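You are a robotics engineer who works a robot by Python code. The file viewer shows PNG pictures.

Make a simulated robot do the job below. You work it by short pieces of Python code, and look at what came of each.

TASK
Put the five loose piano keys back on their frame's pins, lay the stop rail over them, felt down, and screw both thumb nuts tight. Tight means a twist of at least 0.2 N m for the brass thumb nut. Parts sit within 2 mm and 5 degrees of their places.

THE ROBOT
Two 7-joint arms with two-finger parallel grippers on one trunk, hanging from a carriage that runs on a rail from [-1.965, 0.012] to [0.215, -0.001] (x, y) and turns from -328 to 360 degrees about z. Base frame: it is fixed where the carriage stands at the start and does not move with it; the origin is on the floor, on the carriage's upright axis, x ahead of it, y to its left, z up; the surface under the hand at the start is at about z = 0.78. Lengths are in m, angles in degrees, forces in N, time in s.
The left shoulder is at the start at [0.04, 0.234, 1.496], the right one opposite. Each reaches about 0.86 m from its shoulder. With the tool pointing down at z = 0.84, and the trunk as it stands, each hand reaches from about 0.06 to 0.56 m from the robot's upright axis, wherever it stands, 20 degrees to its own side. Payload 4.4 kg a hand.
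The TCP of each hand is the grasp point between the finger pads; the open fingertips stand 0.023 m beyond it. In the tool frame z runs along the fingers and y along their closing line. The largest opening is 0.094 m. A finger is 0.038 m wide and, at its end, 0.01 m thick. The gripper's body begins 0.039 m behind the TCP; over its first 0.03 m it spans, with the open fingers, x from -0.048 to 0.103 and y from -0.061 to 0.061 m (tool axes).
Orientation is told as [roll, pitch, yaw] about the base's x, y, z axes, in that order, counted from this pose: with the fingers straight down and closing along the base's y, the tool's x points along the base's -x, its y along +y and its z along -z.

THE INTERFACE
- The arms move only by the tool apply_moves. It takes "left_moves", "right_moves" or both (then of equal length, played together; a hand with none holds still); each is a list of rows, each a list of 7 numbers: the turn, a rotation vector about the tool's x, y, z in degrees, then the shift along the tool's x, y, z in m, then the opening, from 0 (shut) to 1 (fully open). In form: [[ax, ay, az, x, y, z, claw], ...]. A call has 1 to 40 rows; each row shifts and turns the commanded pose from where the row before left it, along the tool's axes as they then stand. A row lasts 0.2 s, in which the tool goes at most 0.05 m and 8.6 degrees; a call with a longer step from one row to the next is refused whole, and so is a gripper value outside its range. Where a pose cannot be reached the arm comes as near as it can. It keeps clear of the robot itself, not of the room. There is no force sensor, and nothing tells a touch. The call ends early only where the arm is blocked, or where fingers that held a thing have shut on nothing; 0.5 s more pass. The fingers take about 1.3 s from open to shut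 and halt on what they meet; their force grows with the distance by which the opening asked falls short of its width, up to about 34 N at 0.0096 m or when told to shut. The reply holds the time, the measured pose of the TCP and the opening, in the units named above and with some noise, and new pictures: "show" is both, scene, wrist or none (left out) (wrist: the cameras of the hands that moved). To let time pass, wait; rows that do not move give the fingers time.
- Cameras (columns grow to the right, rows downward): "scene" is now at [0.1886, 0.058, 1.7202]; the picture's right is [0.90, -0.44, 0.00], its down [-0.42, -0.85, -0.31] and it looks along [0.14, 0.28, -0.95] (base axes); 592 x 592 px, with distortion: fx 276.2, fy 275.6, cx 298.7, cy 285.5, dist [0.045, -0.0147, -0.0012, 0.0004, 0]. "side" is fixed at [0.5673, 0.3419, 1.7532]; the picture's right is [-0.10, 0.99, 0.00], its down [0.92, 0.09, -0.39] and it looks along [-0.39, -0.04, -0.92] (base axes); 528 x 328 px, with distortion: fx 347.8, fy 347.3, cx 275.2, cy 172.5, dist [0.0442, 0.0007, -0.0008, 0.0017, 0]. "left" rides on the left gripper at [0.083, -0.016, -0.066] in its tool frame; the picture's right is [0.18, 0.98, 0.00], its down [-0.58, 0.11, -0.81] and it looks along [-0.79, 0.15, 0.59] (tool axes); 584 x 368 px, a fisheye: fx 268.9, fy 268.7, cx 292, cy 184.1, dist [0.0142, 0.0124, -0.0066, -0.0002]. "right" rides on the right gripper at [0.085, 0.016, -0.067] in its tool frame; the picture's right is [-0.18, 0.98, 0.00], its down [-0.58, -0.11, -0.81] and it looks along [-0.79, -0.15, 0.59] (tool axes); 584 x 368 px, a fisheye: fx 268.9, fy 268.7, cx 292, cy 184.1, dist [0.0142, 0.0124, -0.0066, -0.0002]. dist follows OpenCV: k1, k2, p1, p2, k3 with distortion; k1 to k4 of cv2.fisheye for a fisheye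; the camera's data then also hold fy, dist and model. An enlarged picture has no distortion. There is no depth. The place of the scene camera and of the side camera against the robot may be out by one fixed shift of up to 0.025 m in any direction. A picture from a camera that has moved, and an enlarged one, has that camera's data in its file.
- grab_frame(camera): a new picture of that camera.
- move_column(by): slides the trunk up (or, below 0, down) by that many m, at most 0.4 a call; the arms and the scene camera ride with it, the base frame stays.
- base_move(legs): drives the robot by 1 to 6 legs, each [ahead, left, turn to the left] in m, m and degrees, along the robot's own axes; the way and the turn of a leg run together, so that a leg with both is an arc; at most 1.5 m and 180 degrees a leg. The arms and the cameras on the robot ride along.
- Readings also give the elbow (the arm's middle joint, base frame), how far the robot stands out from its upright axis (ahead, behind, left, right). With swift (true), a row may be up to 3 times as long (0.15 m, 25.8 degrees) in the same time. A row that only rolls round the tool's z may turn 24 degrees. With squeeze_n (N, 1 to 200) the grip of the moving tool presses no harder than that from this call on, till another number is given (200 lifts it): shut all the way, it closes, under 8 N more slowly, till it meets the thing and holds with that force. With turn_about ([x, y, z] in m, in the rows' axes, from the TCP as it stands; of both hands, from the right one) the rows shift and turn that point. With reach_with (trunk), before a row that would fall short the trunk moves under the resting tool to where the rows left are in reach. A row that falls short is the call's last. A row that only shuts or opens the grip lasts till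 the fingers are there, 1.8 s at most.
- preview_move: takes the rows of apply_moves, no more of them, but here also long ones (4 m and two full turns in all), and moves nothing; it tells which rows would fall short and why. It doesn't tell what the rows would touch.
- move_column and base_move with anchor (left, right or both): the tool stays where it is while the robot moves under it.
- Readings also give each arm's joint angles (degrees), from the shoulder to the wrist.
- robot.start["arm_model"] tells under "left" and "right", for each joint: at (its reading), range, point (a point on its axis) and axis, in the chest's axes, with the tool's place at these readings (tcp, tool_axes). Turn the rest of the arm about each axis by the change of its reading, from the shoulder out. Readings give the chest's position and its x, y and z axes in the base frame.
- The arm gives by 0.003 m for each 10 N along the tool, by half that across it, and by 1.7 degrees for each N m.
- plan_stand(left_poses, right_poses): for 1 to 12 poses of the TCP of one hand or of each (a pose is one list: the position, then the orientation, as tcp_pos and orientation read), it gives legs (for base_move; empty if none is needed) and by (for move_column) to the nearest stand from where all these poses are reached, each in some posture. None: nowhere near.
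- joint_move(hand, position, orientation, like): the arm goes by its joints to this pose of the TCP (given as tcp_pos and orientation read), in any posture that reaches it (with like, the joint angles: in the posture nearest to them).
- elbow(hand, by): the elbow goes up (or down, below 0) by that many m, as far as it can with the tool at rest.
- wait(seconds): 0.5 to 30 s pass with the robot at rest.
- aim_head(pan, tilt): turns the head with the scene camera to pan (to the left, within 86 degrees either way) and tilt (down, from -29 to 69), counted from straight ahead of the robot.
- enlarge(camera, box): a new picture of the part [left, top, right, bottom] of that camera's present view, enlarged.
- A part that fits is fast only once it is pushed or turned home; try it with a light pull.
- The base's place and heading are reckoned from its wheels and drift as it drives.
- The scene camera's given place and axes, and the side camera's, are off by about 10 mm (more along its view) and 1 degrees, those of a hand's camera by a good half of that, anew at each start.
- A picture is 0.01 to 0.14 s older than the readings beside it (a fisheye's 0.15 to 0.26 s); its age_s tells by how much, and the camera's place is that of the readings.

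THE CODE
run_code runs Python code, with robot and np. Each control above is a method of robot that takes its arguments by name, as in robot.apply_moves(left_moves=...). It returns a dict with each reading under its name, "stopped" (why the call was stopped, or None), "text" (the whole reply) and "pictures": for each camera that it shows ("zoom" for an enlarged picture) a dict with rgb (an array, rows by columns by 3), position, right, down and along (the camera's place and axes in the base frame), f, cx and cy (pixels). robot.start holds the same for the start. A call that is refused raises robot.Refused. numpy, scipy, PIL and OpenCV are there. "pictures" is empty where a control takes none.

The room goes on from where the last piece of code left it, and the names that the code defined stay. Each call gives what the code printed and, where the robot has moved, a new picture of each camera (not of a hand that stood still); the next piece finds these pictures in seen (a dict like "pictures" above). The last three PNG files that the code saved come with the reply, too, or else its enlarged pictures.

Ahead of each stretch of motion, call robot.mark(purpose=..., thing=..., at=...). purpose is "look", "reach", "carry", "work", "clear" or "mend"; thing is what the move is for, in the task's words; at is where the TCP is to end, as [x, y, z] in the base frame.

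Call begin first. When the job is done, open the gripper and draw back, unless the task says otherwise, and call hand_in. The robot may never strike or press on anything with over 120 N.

Request:
begin()

```text
The code runs in /workdir/runs/start0.
time_s: 0.0
left_tcp_pos: [0.2933, 0.3956, 1.0904]
left_orientation: [-0.1, 0.0, 0.0]
left_finger_gap: 0.0941
left_joint angles: [-17.5, 58.2, -8.6, 123.8, 49.3, -86.1, 32.7]
left_elbow: [0.0073, 0.5475, 1.2948]
right_tcp_pos: [0.5173, 0.0236, 1.0612]
right_orientation: [0.0, 0.0, 0.0]
right_finger_gap: 0.0941
right_joint angles: [41.9, 2.3, -58.1, 70.9, 35.7, -93.7, 52.2]
right_elbow: [0.3024, -0.2226, 1.2289]
trunk travel left (down, up): [-0.633, 0.137]
robot x, y, heading: [-0.0032, -0.0025, 0.0]
stands out: [0.571, 0.094, 0.635, 0.306]
chest position: [0.0005, -0.001, 1.4961]
chest axes: [[1.0, 0.0, 0.0], [0.0, 1.0, 0.0], [0.0, 0.0, 1.0]]
head pan, tilt: [63.7, 71.7]
at 0 s; pictures: scene, right, left, side
```

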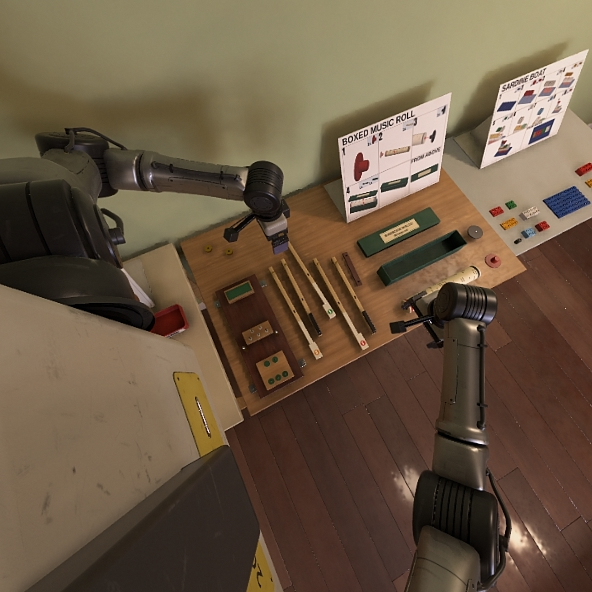

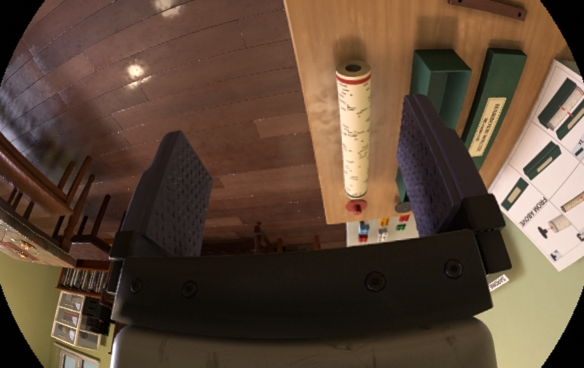

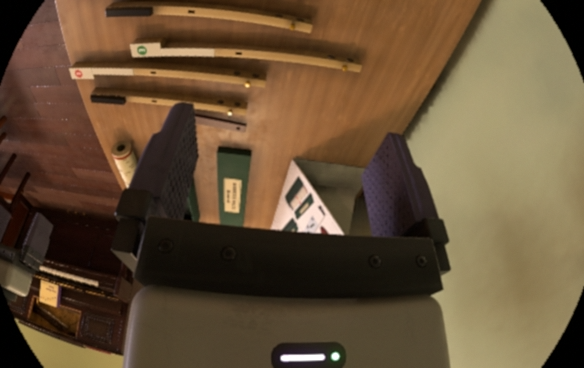

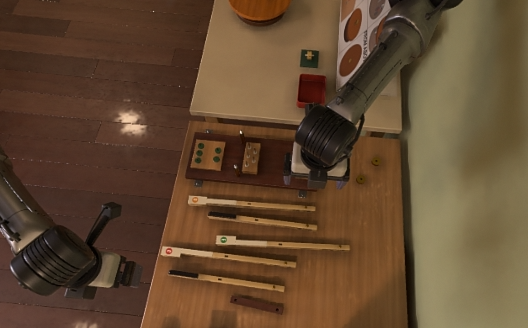

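```python
print(robot.start.keys())
print(robot.start['text'])
print(robot.start['arm_model'])
for k,v in robot.start['pictures'].items():
    print(k,{a:b for a,b in v.items() if a!='rgb'})
r=robot.enlarge(camera='scene',box=[190,230,390,430])
r=robot.enlarge(camera='side',box=[150,115,400,325])
```

```text
dict_keys(['stopped', 'text', 'time_s', 'left_tcp_pos', 'left_orientation', 'left_finger_gap', 'left_joint angles', 'left_elbow', 'right_tcp_pos', 'right_orientation', 'right_finger_gap', 'right_joint angles', 'right_elbow', 'trunk travel left (down, up)', 'robot x, y, heading', 'stands out', 'chest position', 'chest axes', 'head pan, tilt', 'pictures', 'arm_model'])
time_s: 0.0
left_tcp_pos: [0.2933, 0.3956, 1.0904]
left_orientation: [-0.1, 0.0, 0.0]
left_finger_gap: 0.0941
left_joint angles: [-17.5, 58.2, -8.6, 123.8, 49.3, -86.1, 32.7]
left_elbow: [0.0073, 0.5475, 1.2948]
right_tcp_pos: [0.5173, 0.0236, 1.0612]
right_orientation: [0.0, 0.0, 0.0]
right_finger_gap: 0.0941
right_joint angles: [41.9, 2.3, -58.1, 70.9, 35.7, -93.7, 52.2]
right_elbow: [0.3024, -0.2226, 1.2289]
trunk travel left (down, up): [-0.633, 0.137]
robot x, y, heading: [-0.0032, -0.0025, 0.0]
stands out: [0.571, 0.094, 0.635, 0.306]
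chest position: [0.0005, -0.001, 1.4961]
chest axes: [[1.0, 0.0, 0.0], [0.0, 1.0, 0.0], [0.0, 0.0, 1.0]]
head pan, tilt: [63.7, 71.7]
{'left': {'at': [-17.51, 58.21, -8.62, 123.81, 49.31, -86.1, 32.71], 'range': [[-66.0, 170.0], [-23.0, 147.0], [-147.0, 147.0], [2.0, 144.0], [-164.0, 164.0], [-115.0, 115.0], [-172.0, 172.0]], 'point': [[0.04, 0.1614, 0.0], [0.04, 0.2343, 0.0], [0.0222, 0.3298, -0.0564], [0.0089, 0.5502, -0.2012], [0.108, 0.5148, -0.2287], [0.2939, 0.3956, -0.2439], [0.2939, 0.3956, -0.2989]], 'axis': [[0.0, -1.0, 0.0], [0.9536, 0.0, -0.3009], [0.1585, -0.85, 0.5024], [-0.3958, -0.5209, -0.7563], [-0.8398, 0.5385, 0.0685], [-0.5398, -0.8418, 0.0003], [0.0005, 0.0, 1.0]], 'slides': [False, False, False, False, False, False, False], 'tcp': [0.2938, 0.3956, -0.4059], 'tool_axes': [[-1.0, -0.0007, 0.0005], [-0.0007, 1.0, 0.0], [-0.0005, 0.0, -1.0]]}, 'right': {'at': [41.87, 2.32, -58.15, 70.9, 35.71, -93.73, 52.24], 'range': [[-66.0, 170.0], [-23.0, 147.0], [-147.0, 147.0], [2.0, 144.0], [-164.0, 164.0], [-115.0, 115.0], [-172.0, 172.0]], 'point': [[0.04, -0.1614, 0.0], [0.04, -0.2344, 0.0], [0.1149, -0.2389, -0.0836], [0.3027, -0.2229, -0.2684], [0.3819, -0.1507, -0.287], [0.5171, 0.0239, -0.2726], [0.5172, 0.0239, -0.3276]], 'axis': [[0.0, -1.0, 0.0], [-0.7447, 0.0, -0.6674], [0.6668, -0.0404, -0.7441], [0.6183, -0.5273, 0.5828], [0.6112, 0.7888, 0.0651], [0.7904, -0.6125, 0.0004], [0.0003, -0.0002, -1.0]], 'slides': [False, False, False, False, False, False, False], 'tcp': [0.5172, 0.0239, -0.4346], 'tool_axes': [[-1.0, 0.0003, -0.0003], [0.0003, 1.0, -0.0002], [0.0003, -0.0002, -1.0]]}}
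scene {'position': array([0.1886, 0.058 , 1.7202]), 'right': array([ 0.8968, -0.4424,  0.    ]), 'down': array([-0.4199, -0.8513, -0.3146]), 'along': array([ 0.1392,  0.2822, -0.9492]), 'f': 276.2, 'cx': 298.7, 'cy': 285.5, 'fy': 275.6, 'dist': array([ 0.045 , -0.0147, -0.0012,  0.0004,  0.    ]), 'model': 'radial', 'age_s': 0.026}
right {'position': array([0.4329, 0.0395, 1.1289]), 'right': array([ 1.841e-01,  9.830e-01, -4.000e-04]), 'down': array([ 0.5813, -0.1086,  0.8064]), 'along': array([ 0.7926, -0.1486, -0.5914]), 'f': 268.9, 'cx': 292.0, 'cy': 184.1, 'fy': 268.7, 'dist': array([ 0.0142,  0.0124, -0.0066, -0.0002]), 'model': 'fisheye', 'age_s': 0.194}
left {'position': array([0.2094, 0.3776, 1.1567]), 'right': array([-1.851e-01,  9.828e-01,  5.000e-04]), 'down': array([0.5809, 0.109 , 0.8066]), 'along': array([ 0.7926,  0.1495, -0.5911]), 'f': 268.9, 'cx': 292.0, 'cy': 184.1, 'fy': 268.7, 'dist': array([ 0.0142,  0.0124, -0.0066, -0.0002]), 'model': 'fisheye', 'age_s': 0.22}
side {'position': array([0.5673, 0.3419, 1.7532]), 'right': array([-0.1003,  0.995 ,  0.    ]), 'down': array([ 0.9158,  0.0923, -0.3908]), 'along': array([-0.3888, -0.0392, -0.9205]), 'f': 347.8, 'cx': 275.2, 'cy': 172.5, 'fy': 347.3, 'dist': array([ 0.0442,  0.0007, -0.0008,  0.0017,  0.    ]), 'model': 'radial', 'age_s': 0.042}
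at 0 s; pictures: 002_zoom.png, 003_zoom.png
```

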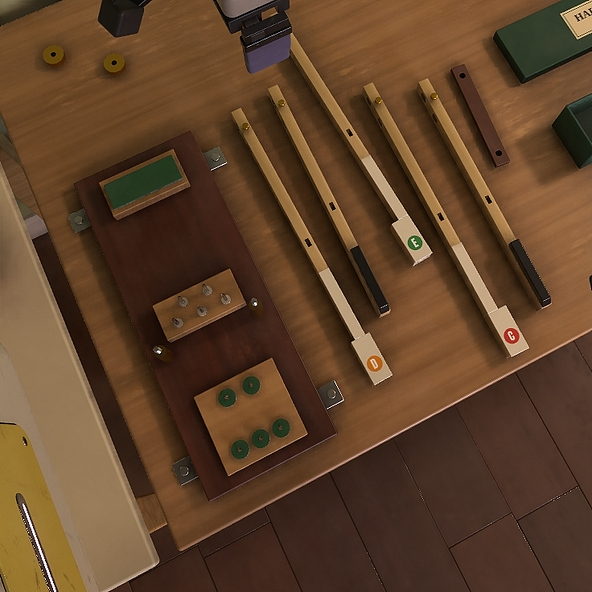

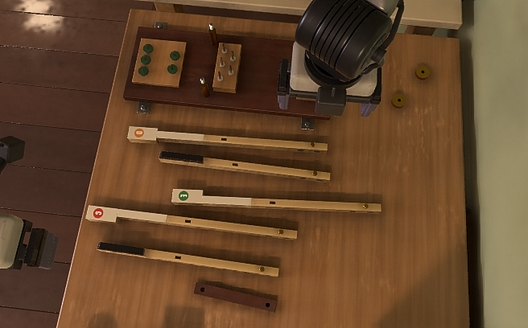

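```python
from PIL import Image
import cv2
Z={}
def zoom(cam,box,name,scale=1):
    r=robot.enlarge(camera=cam,box=box)
    p=r['pictures']['zoom']; Z[name]=p
    im=Image.fromarray(p['rgb'])
    if scale!=1: im=im.resize((int(im.width*scale),int(im.height*scale)),Image.LANCZOS)
    im.save(name+'.png')
    return p
p=zoom('scene',[225,305,315,395],'s_frame',2); print({a:b for a,b in p.items() if a!='rgb'},p['rgb'].shape)
p=zoom('side',[182,125,282,187],'d_frame',2); print({a:b for a,b in p.items() if a!='rgb'},p['rgb'].shape)
p=zoom('scene',[195,225,285,315],'s_back',2)
```

```text
{'position': array([0.1886, 0.058 , 1.7202]), 'right': array([ 0.8968, -0.4424,  0.    ]), 'down': array([-0.4199, -0.8513, -0.3146]), 'along': array([ 0.1392,  0.2822, -0.9492]), 'f': 1822.2, 'cx': 484.5, 'cy': -128.3, 'age_s': 0.026} (592, 592, 3)
{'position': array([0.5673, 0.3419, 1.7532]), 'right': array([-0.1003,  0.995 ,  0.    ]), 'down': array([ 0.9158,  0.0923, -0.3908]), 'along': array([-0.3888, -0.0392, -0.9205]), 'f': 1839.4, 'cx': 491.9, 'cy': 251.3, 'age_s': 0.042} (328, 528, 3)
at 0 s; pictures: s_frame.png, d_frame.png, s_back.png
```

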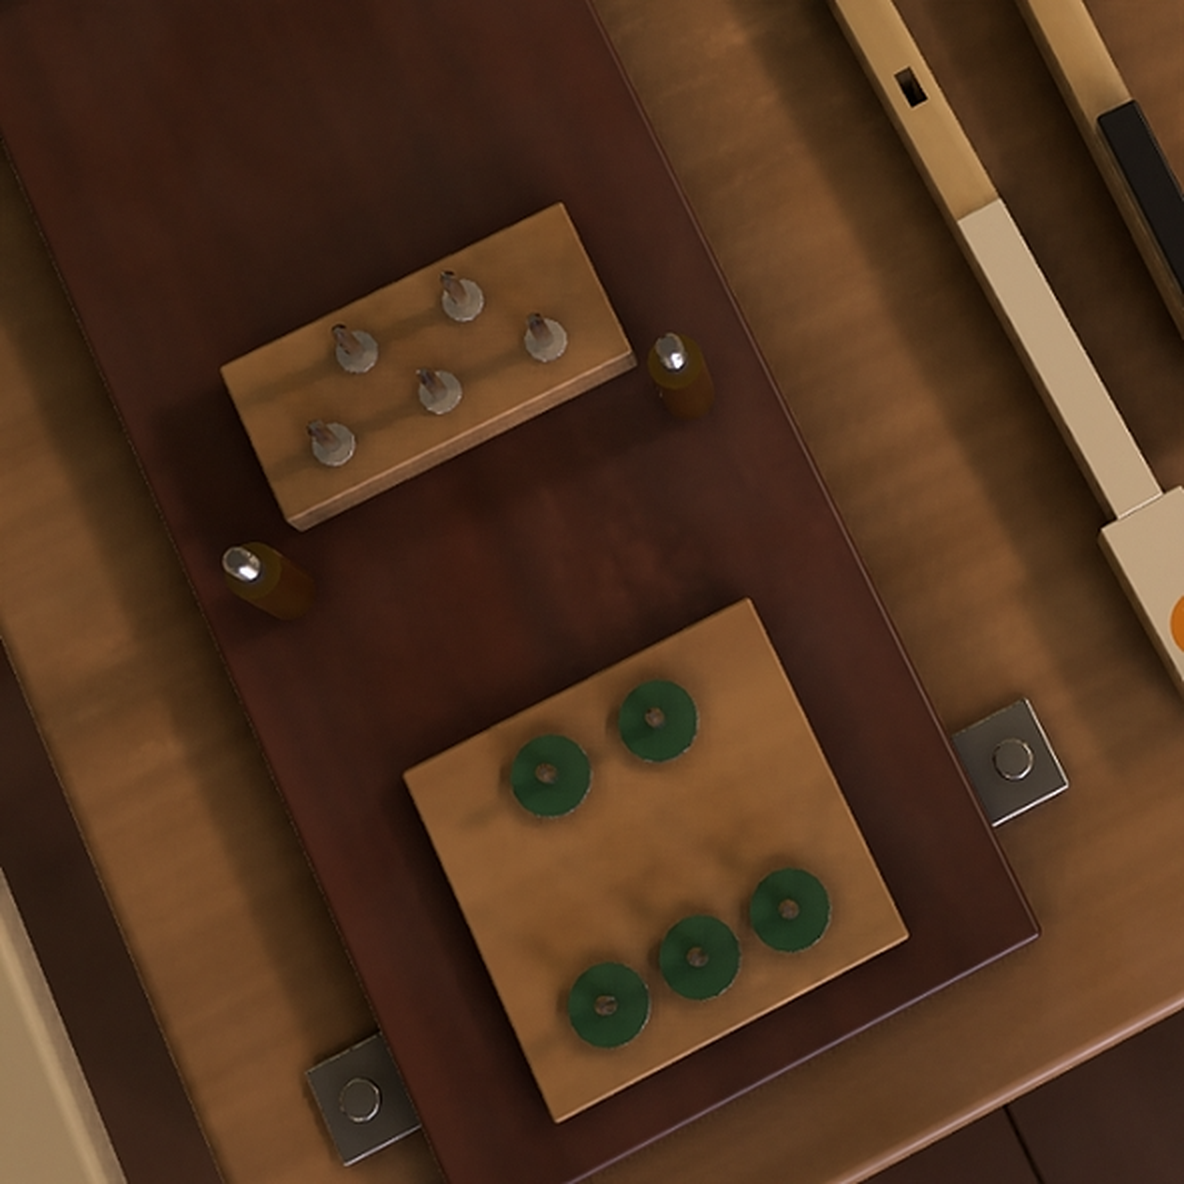

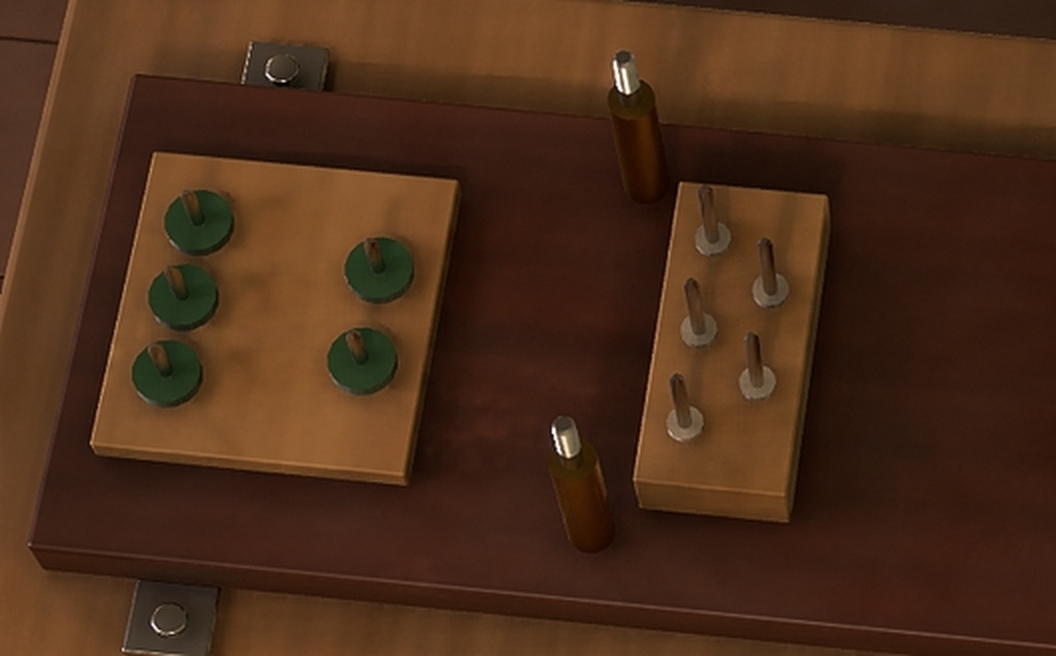

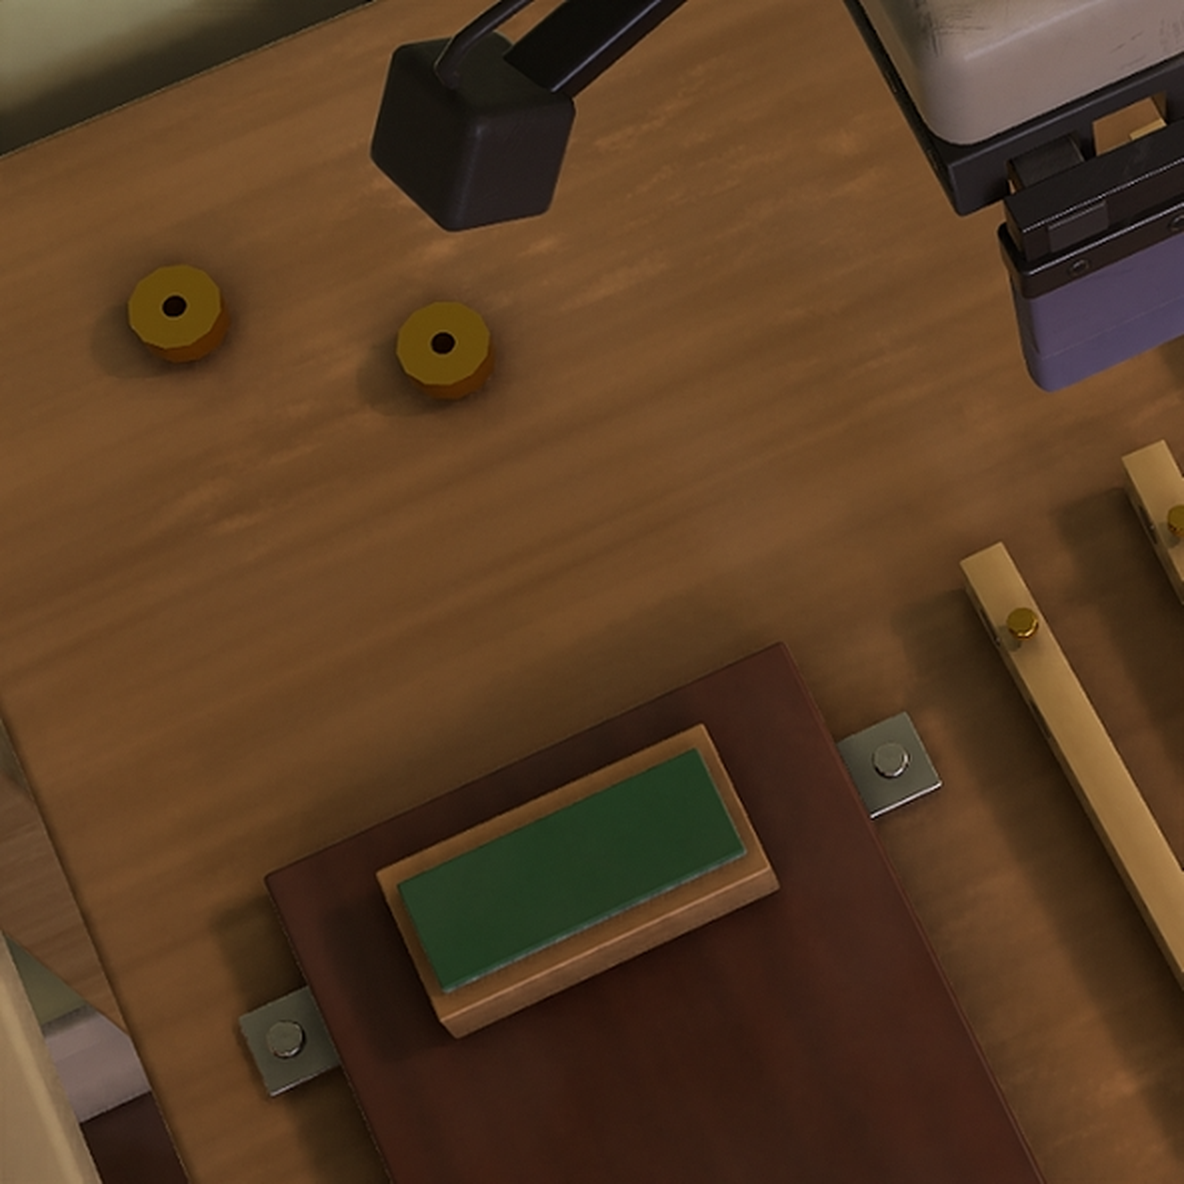

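```python
p=zoom('scene',[285,280,385,380],'s_keysF',2)
p=zoom('scene',[262,225,362,325],'s_keysB',2)
p=zoom('scene',[325,240,385,300],'s_rail',2)
```

```text
at 0 s; pictures: s_keysF.png, s_keysB.png, s_rail.png
```

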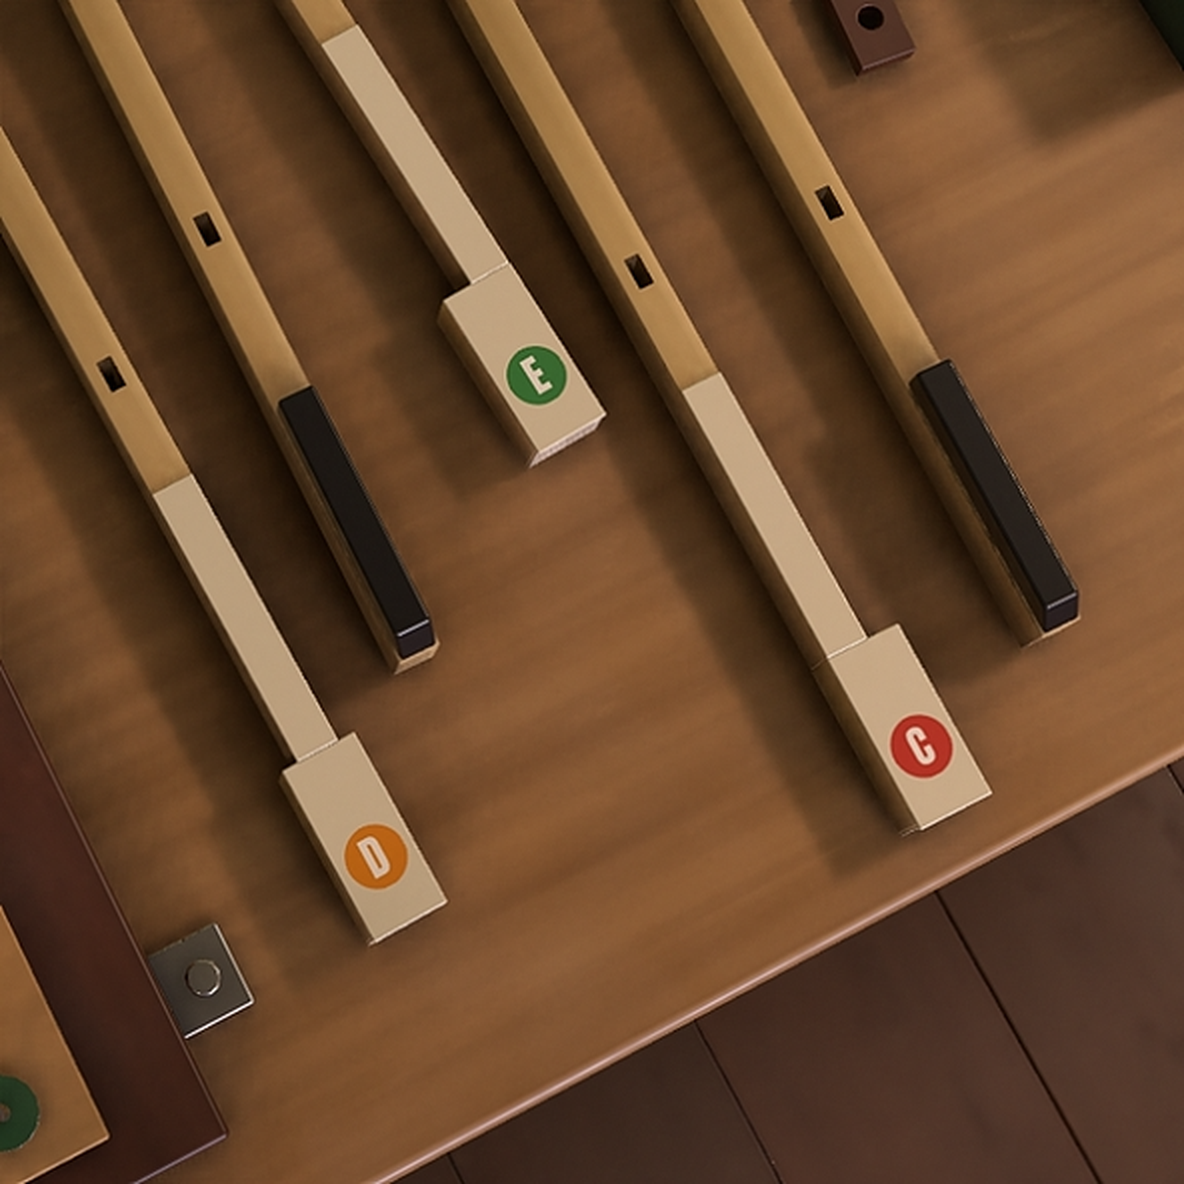

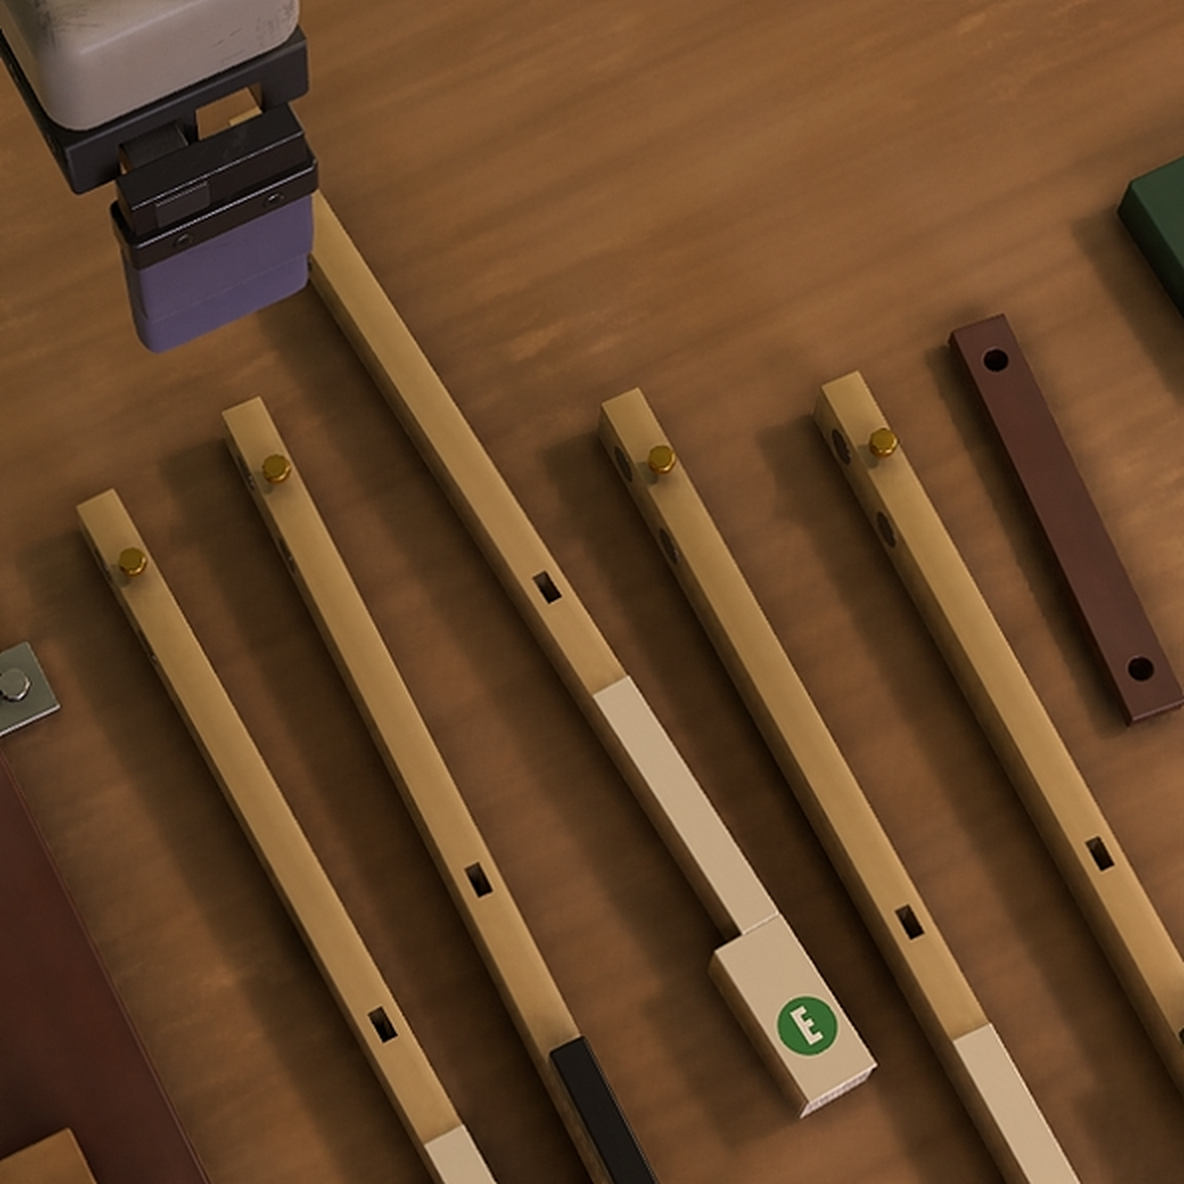

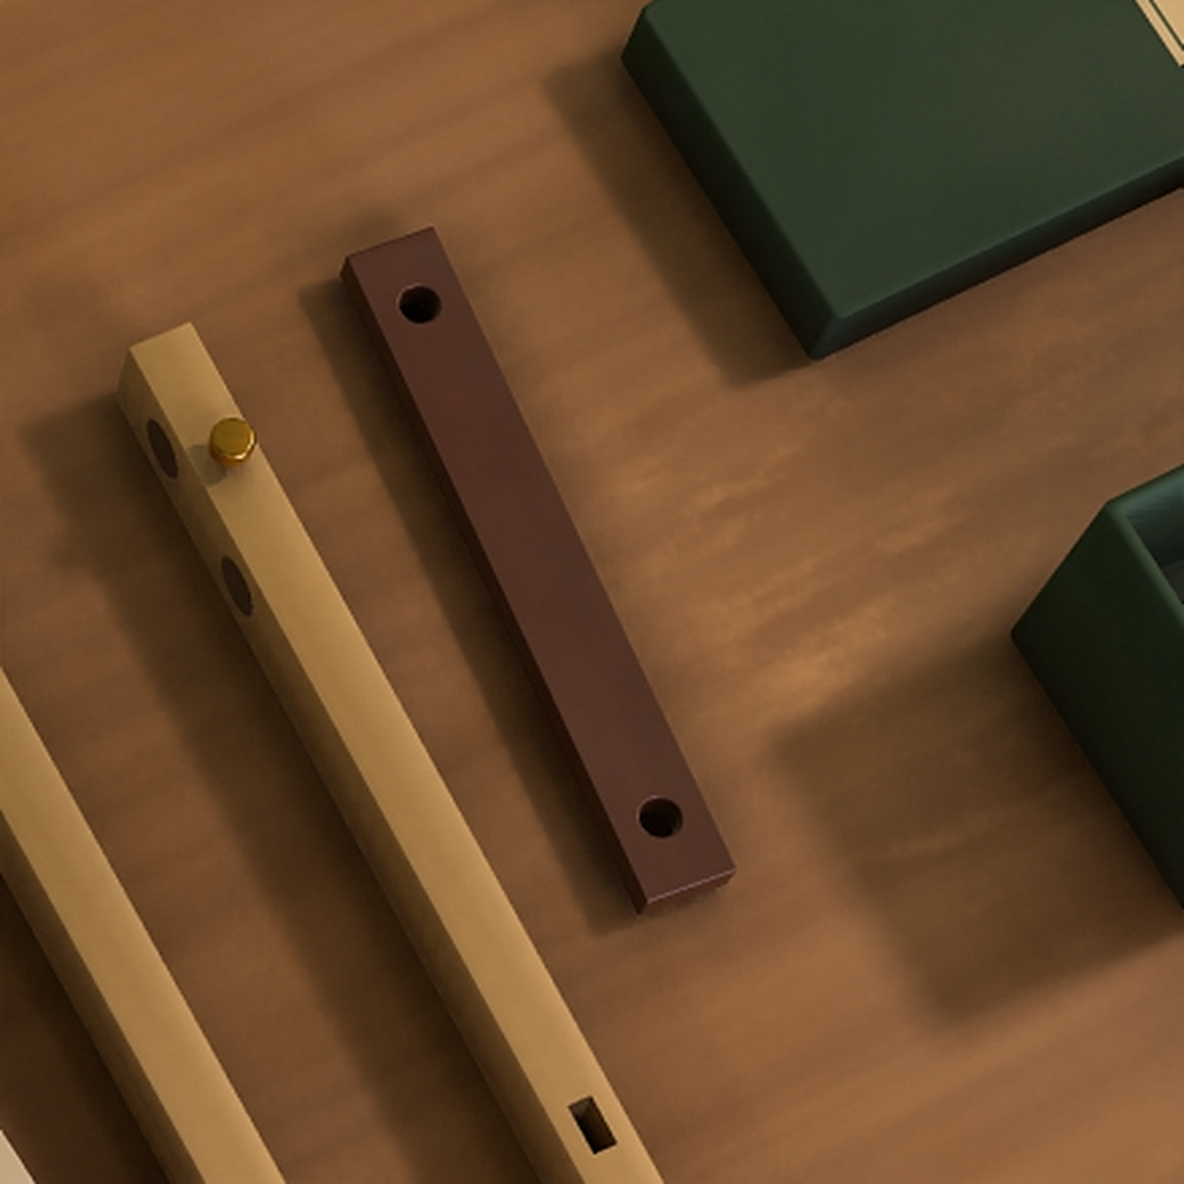

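```python
p=zoom('side',[175,180,275,242],'d_k1',2.5)
p=zoom('side',[155,228,255,290],'d_k2',2.5)
p=zoom('side',[215,260,315,322],'d_rail',2.5)
```

```text
at 0 s; pictures: d_k1.png, d_k2.png, d_rail.png
```

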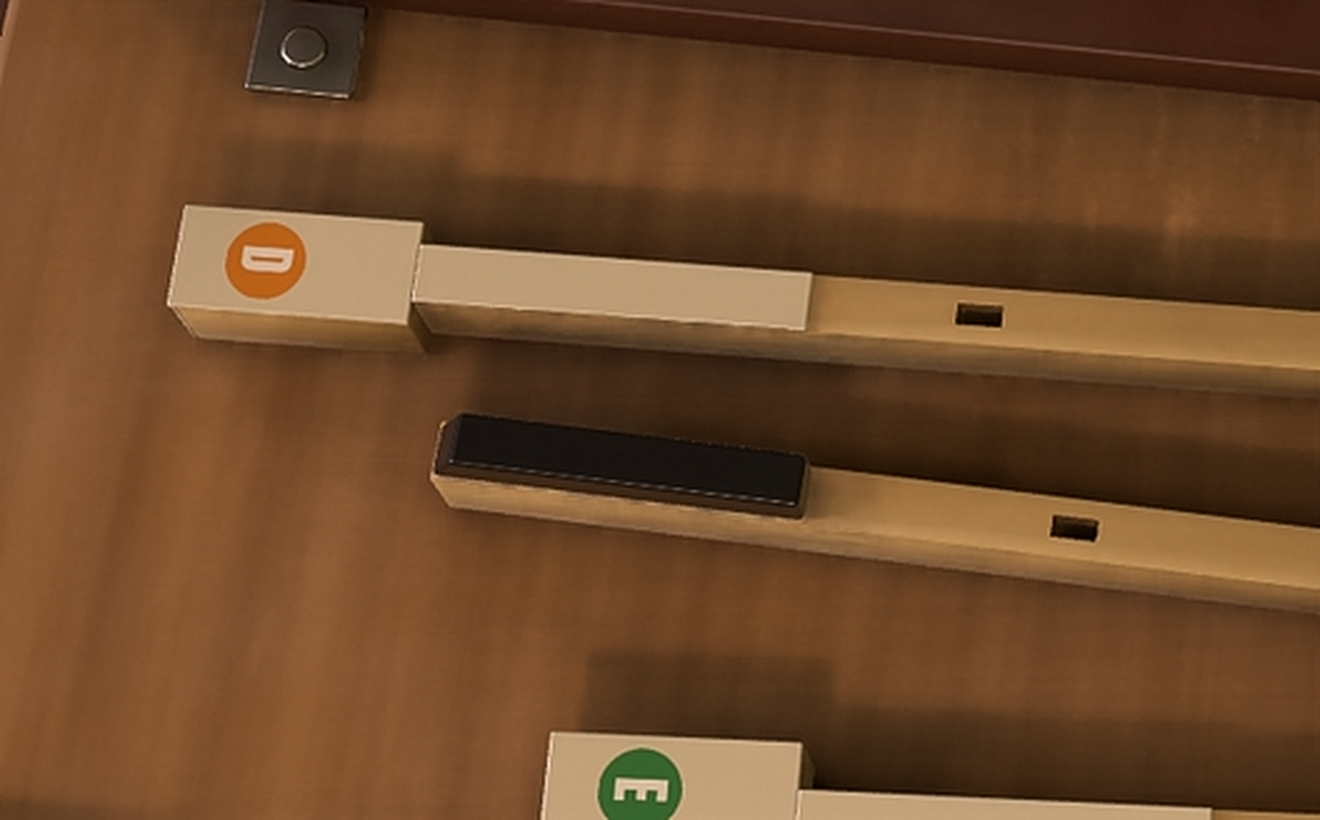

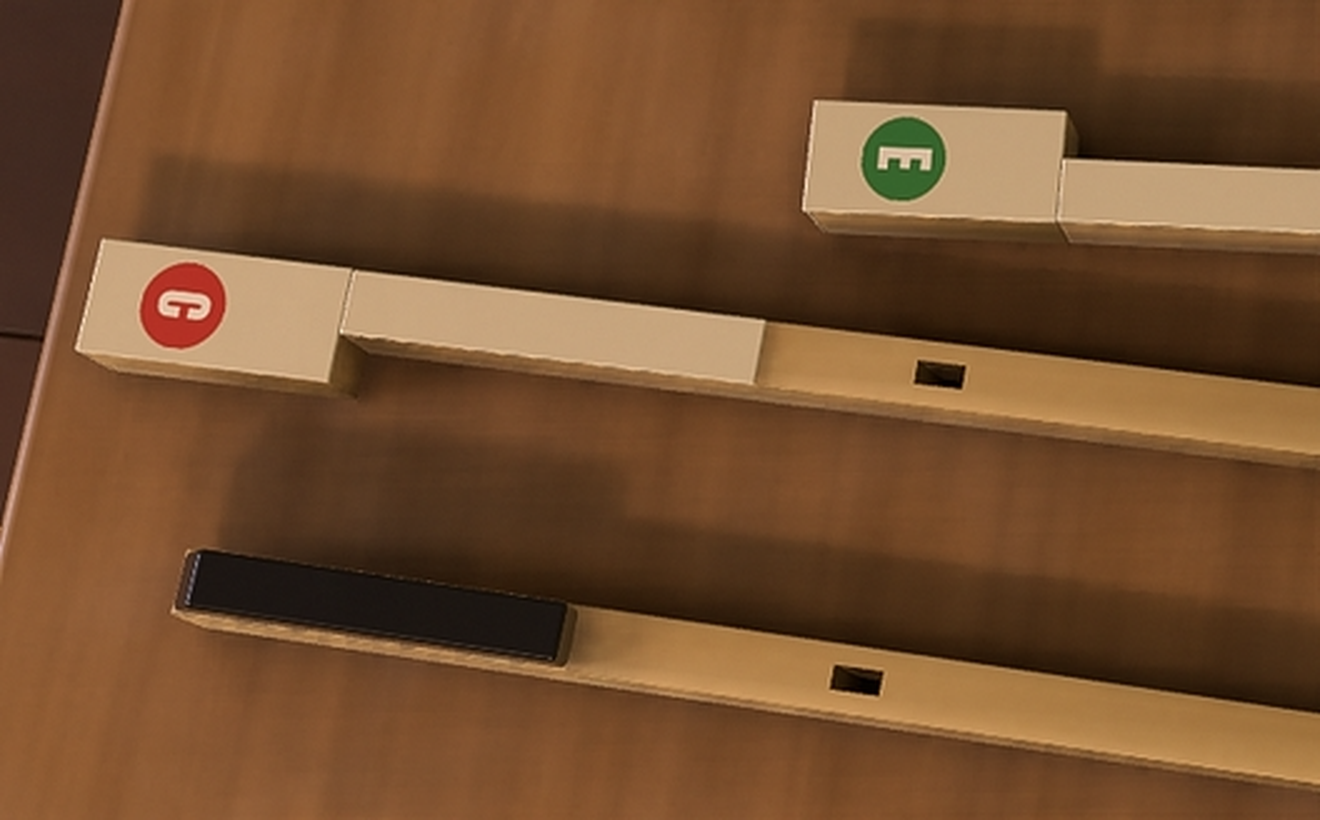

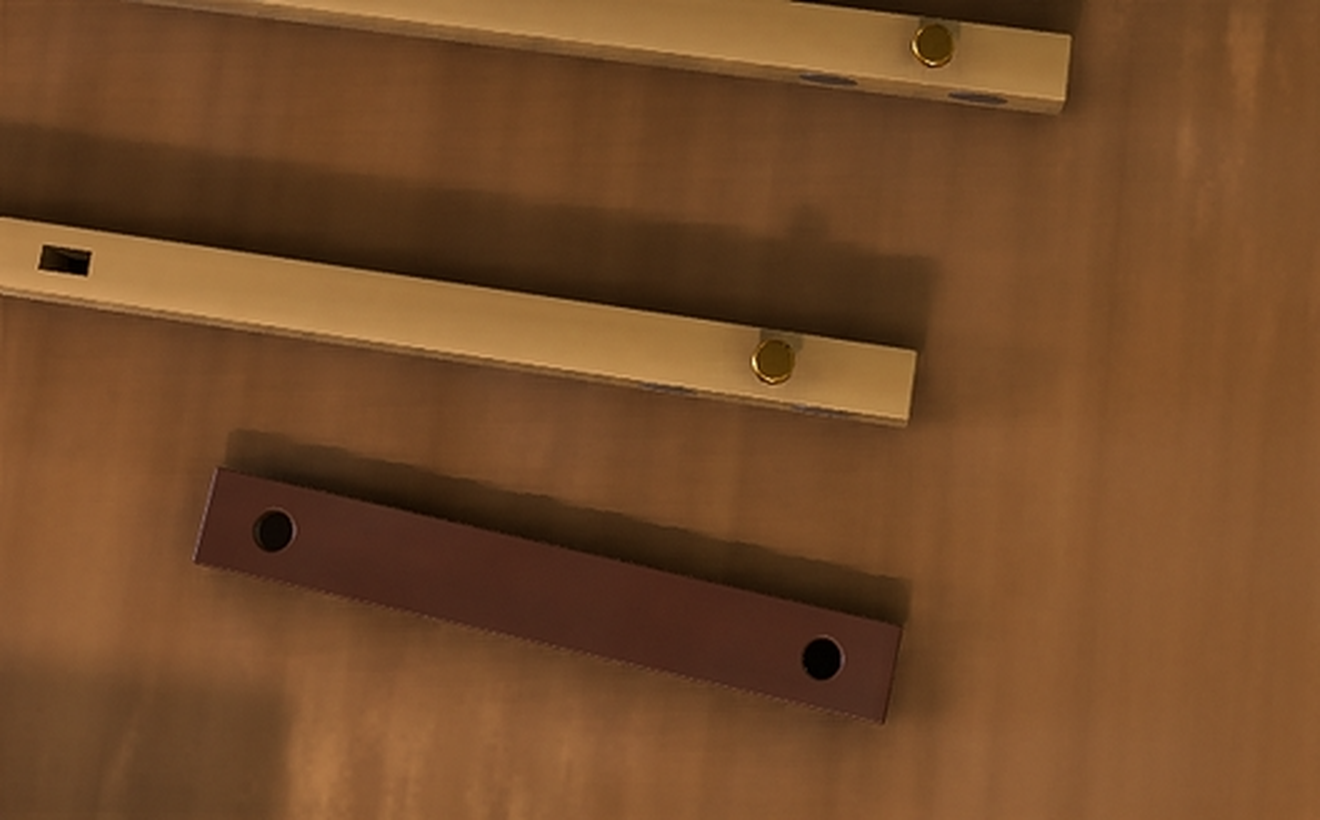

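```python
p=zoom('side',[235,180,335,242],'d_k3',2.5)
p=zoom('side',[260,220,360,282],'d_k4',2.5)
p=zoom('side',[320,140,410,196],'d_nuts',2.5)
```

```text
at 0 s; pictures: d_k3.png, d_k4.png, d_nuts.png
```

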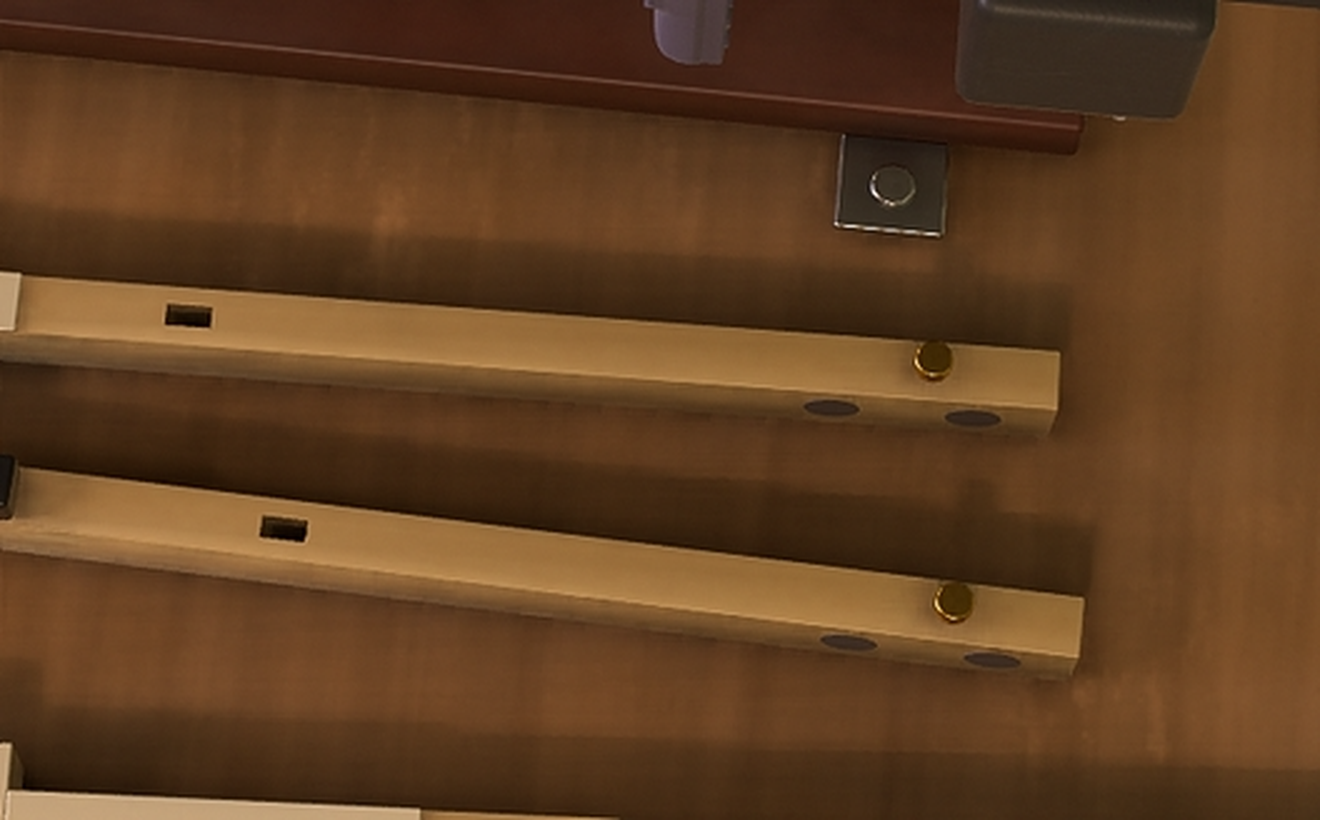

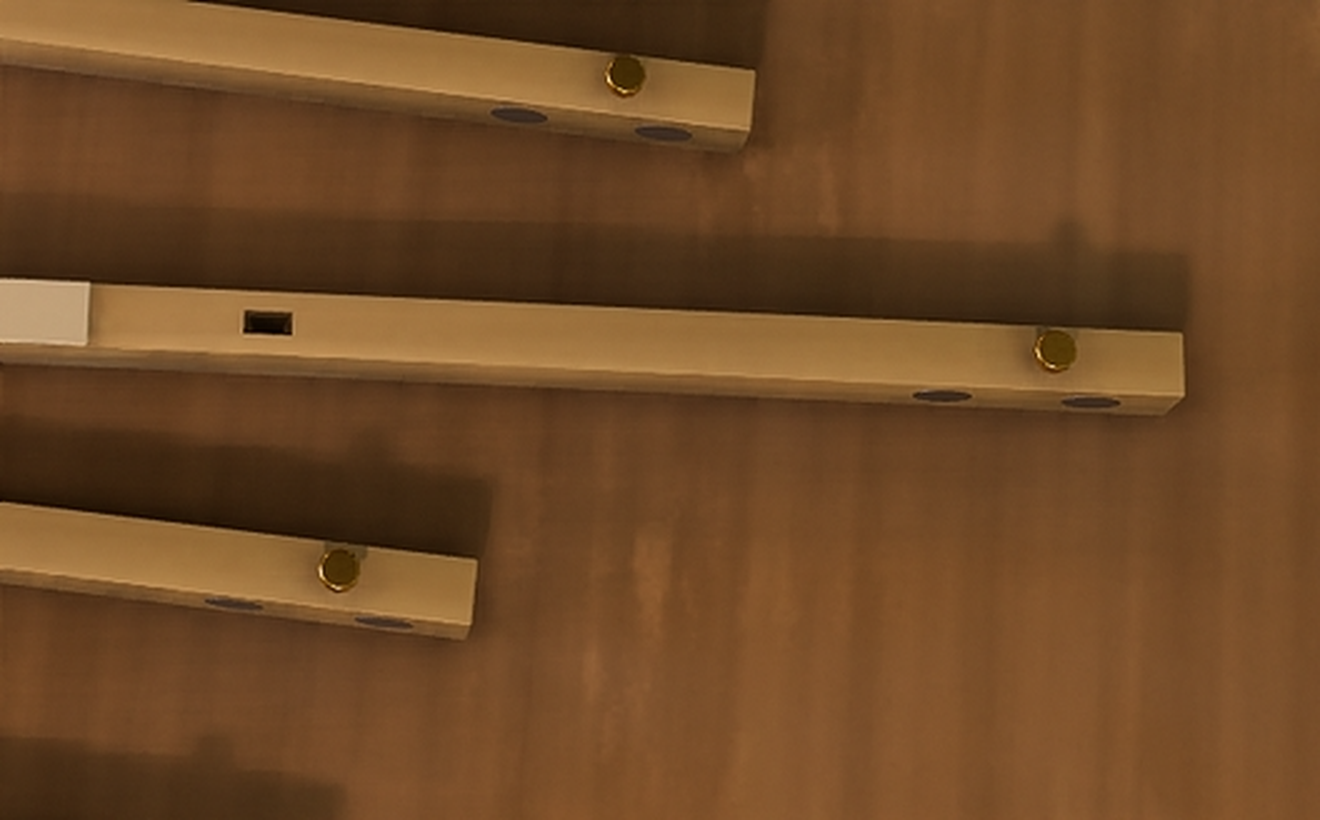

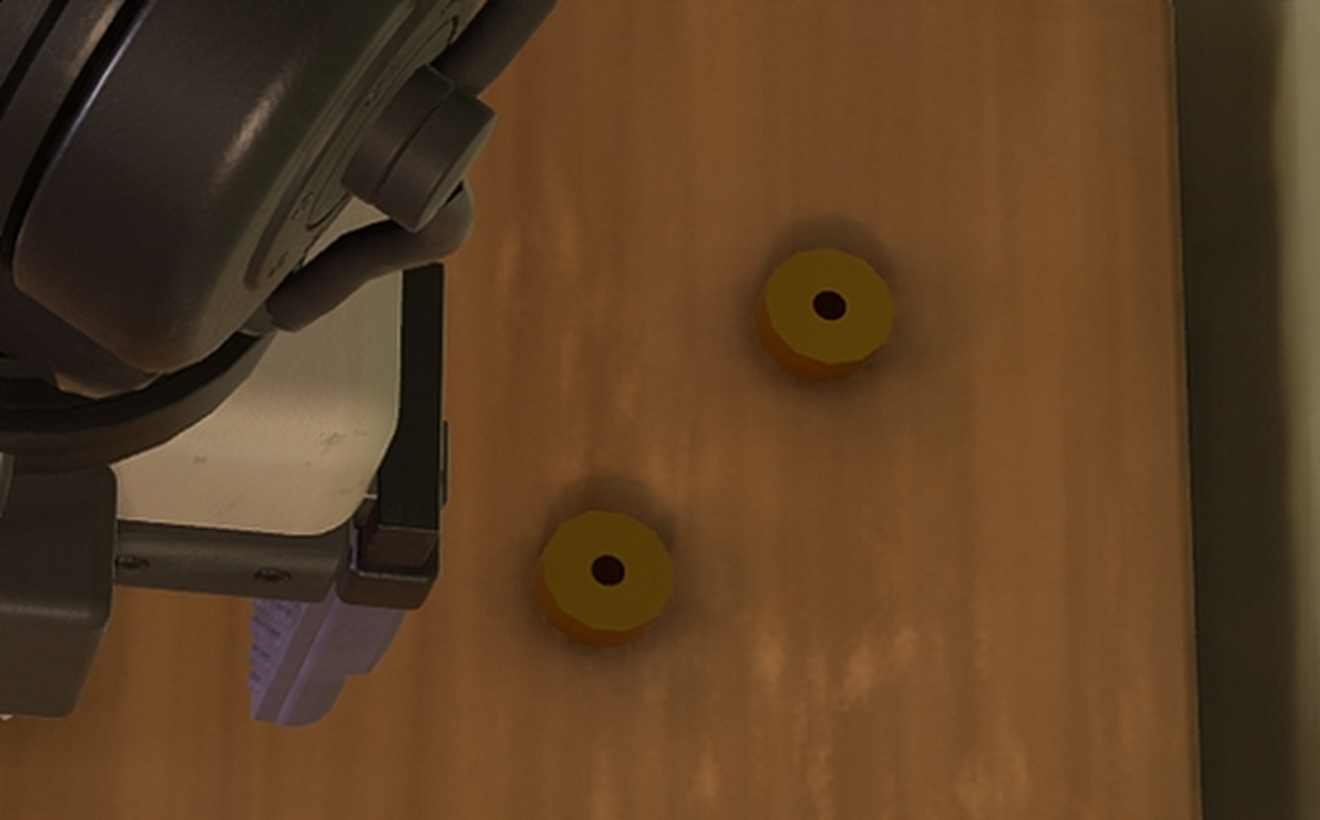

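```python
p=zoom('left',[50,0,250,126],'l0_a',2); print({a:b for a,b in p.items() if a!='rgb'},p['rgb'].shape)
p=zoom('left',[180,0,400,140],'l0_b',2); print({a:b for a,b in p.items() if a!='rgb'},p['rgb'].shape)
p=zoom('right',[420,0,560,88],'r0_a',2); print({a:b for a,b in p.items() if a!='rgb'},p['rgb'].shape)
```

```text
{'position': array([0.2094, 0.3776, 1.1567]), 'right': array([-1.851e-01,  9.828e-01,  5.000e-04]), 'down': array([0.5809, 0.109 , 0.8066]), 'along': array([ 0.7926,  0.1495, -0.5911]), 'f': 410.0, 'cx': 649.4, 'cy': 584.4, 'age_s': 0.22} (584, 584, 3)
{'position': array([0.2094, 0.3776, 1.1567]), 'right': array([-1.851e-01,  9.828e-01,  5.000e-04]), 'down': array([0.5809, 0.109 , 0.8066]), 'along': array([ 0.7926,  0.1495, -0.5911]), 'f': 565.9, 'cx': 297.9, 'cy': 583.8, 'age_s': 0.22} (584, 584, 3)
{'position': array([0.4329, 0.0395, 1.1289]), 'right': array([ 1.841e-01,  9.830e-01, -4.000e-04]), 'down': array([ 0.5813, -0.1086,  0.8064]), 'along': array([ 0.7926, -0.1486, -0.5914]), 'f': 335.5, 'cx': -135.6, 'cy': 719.3, 'age_s': 0.194} (584, 584, 3)
at 0 s; pictures: l0_a.png, l0_b.png, r0_a.png
```

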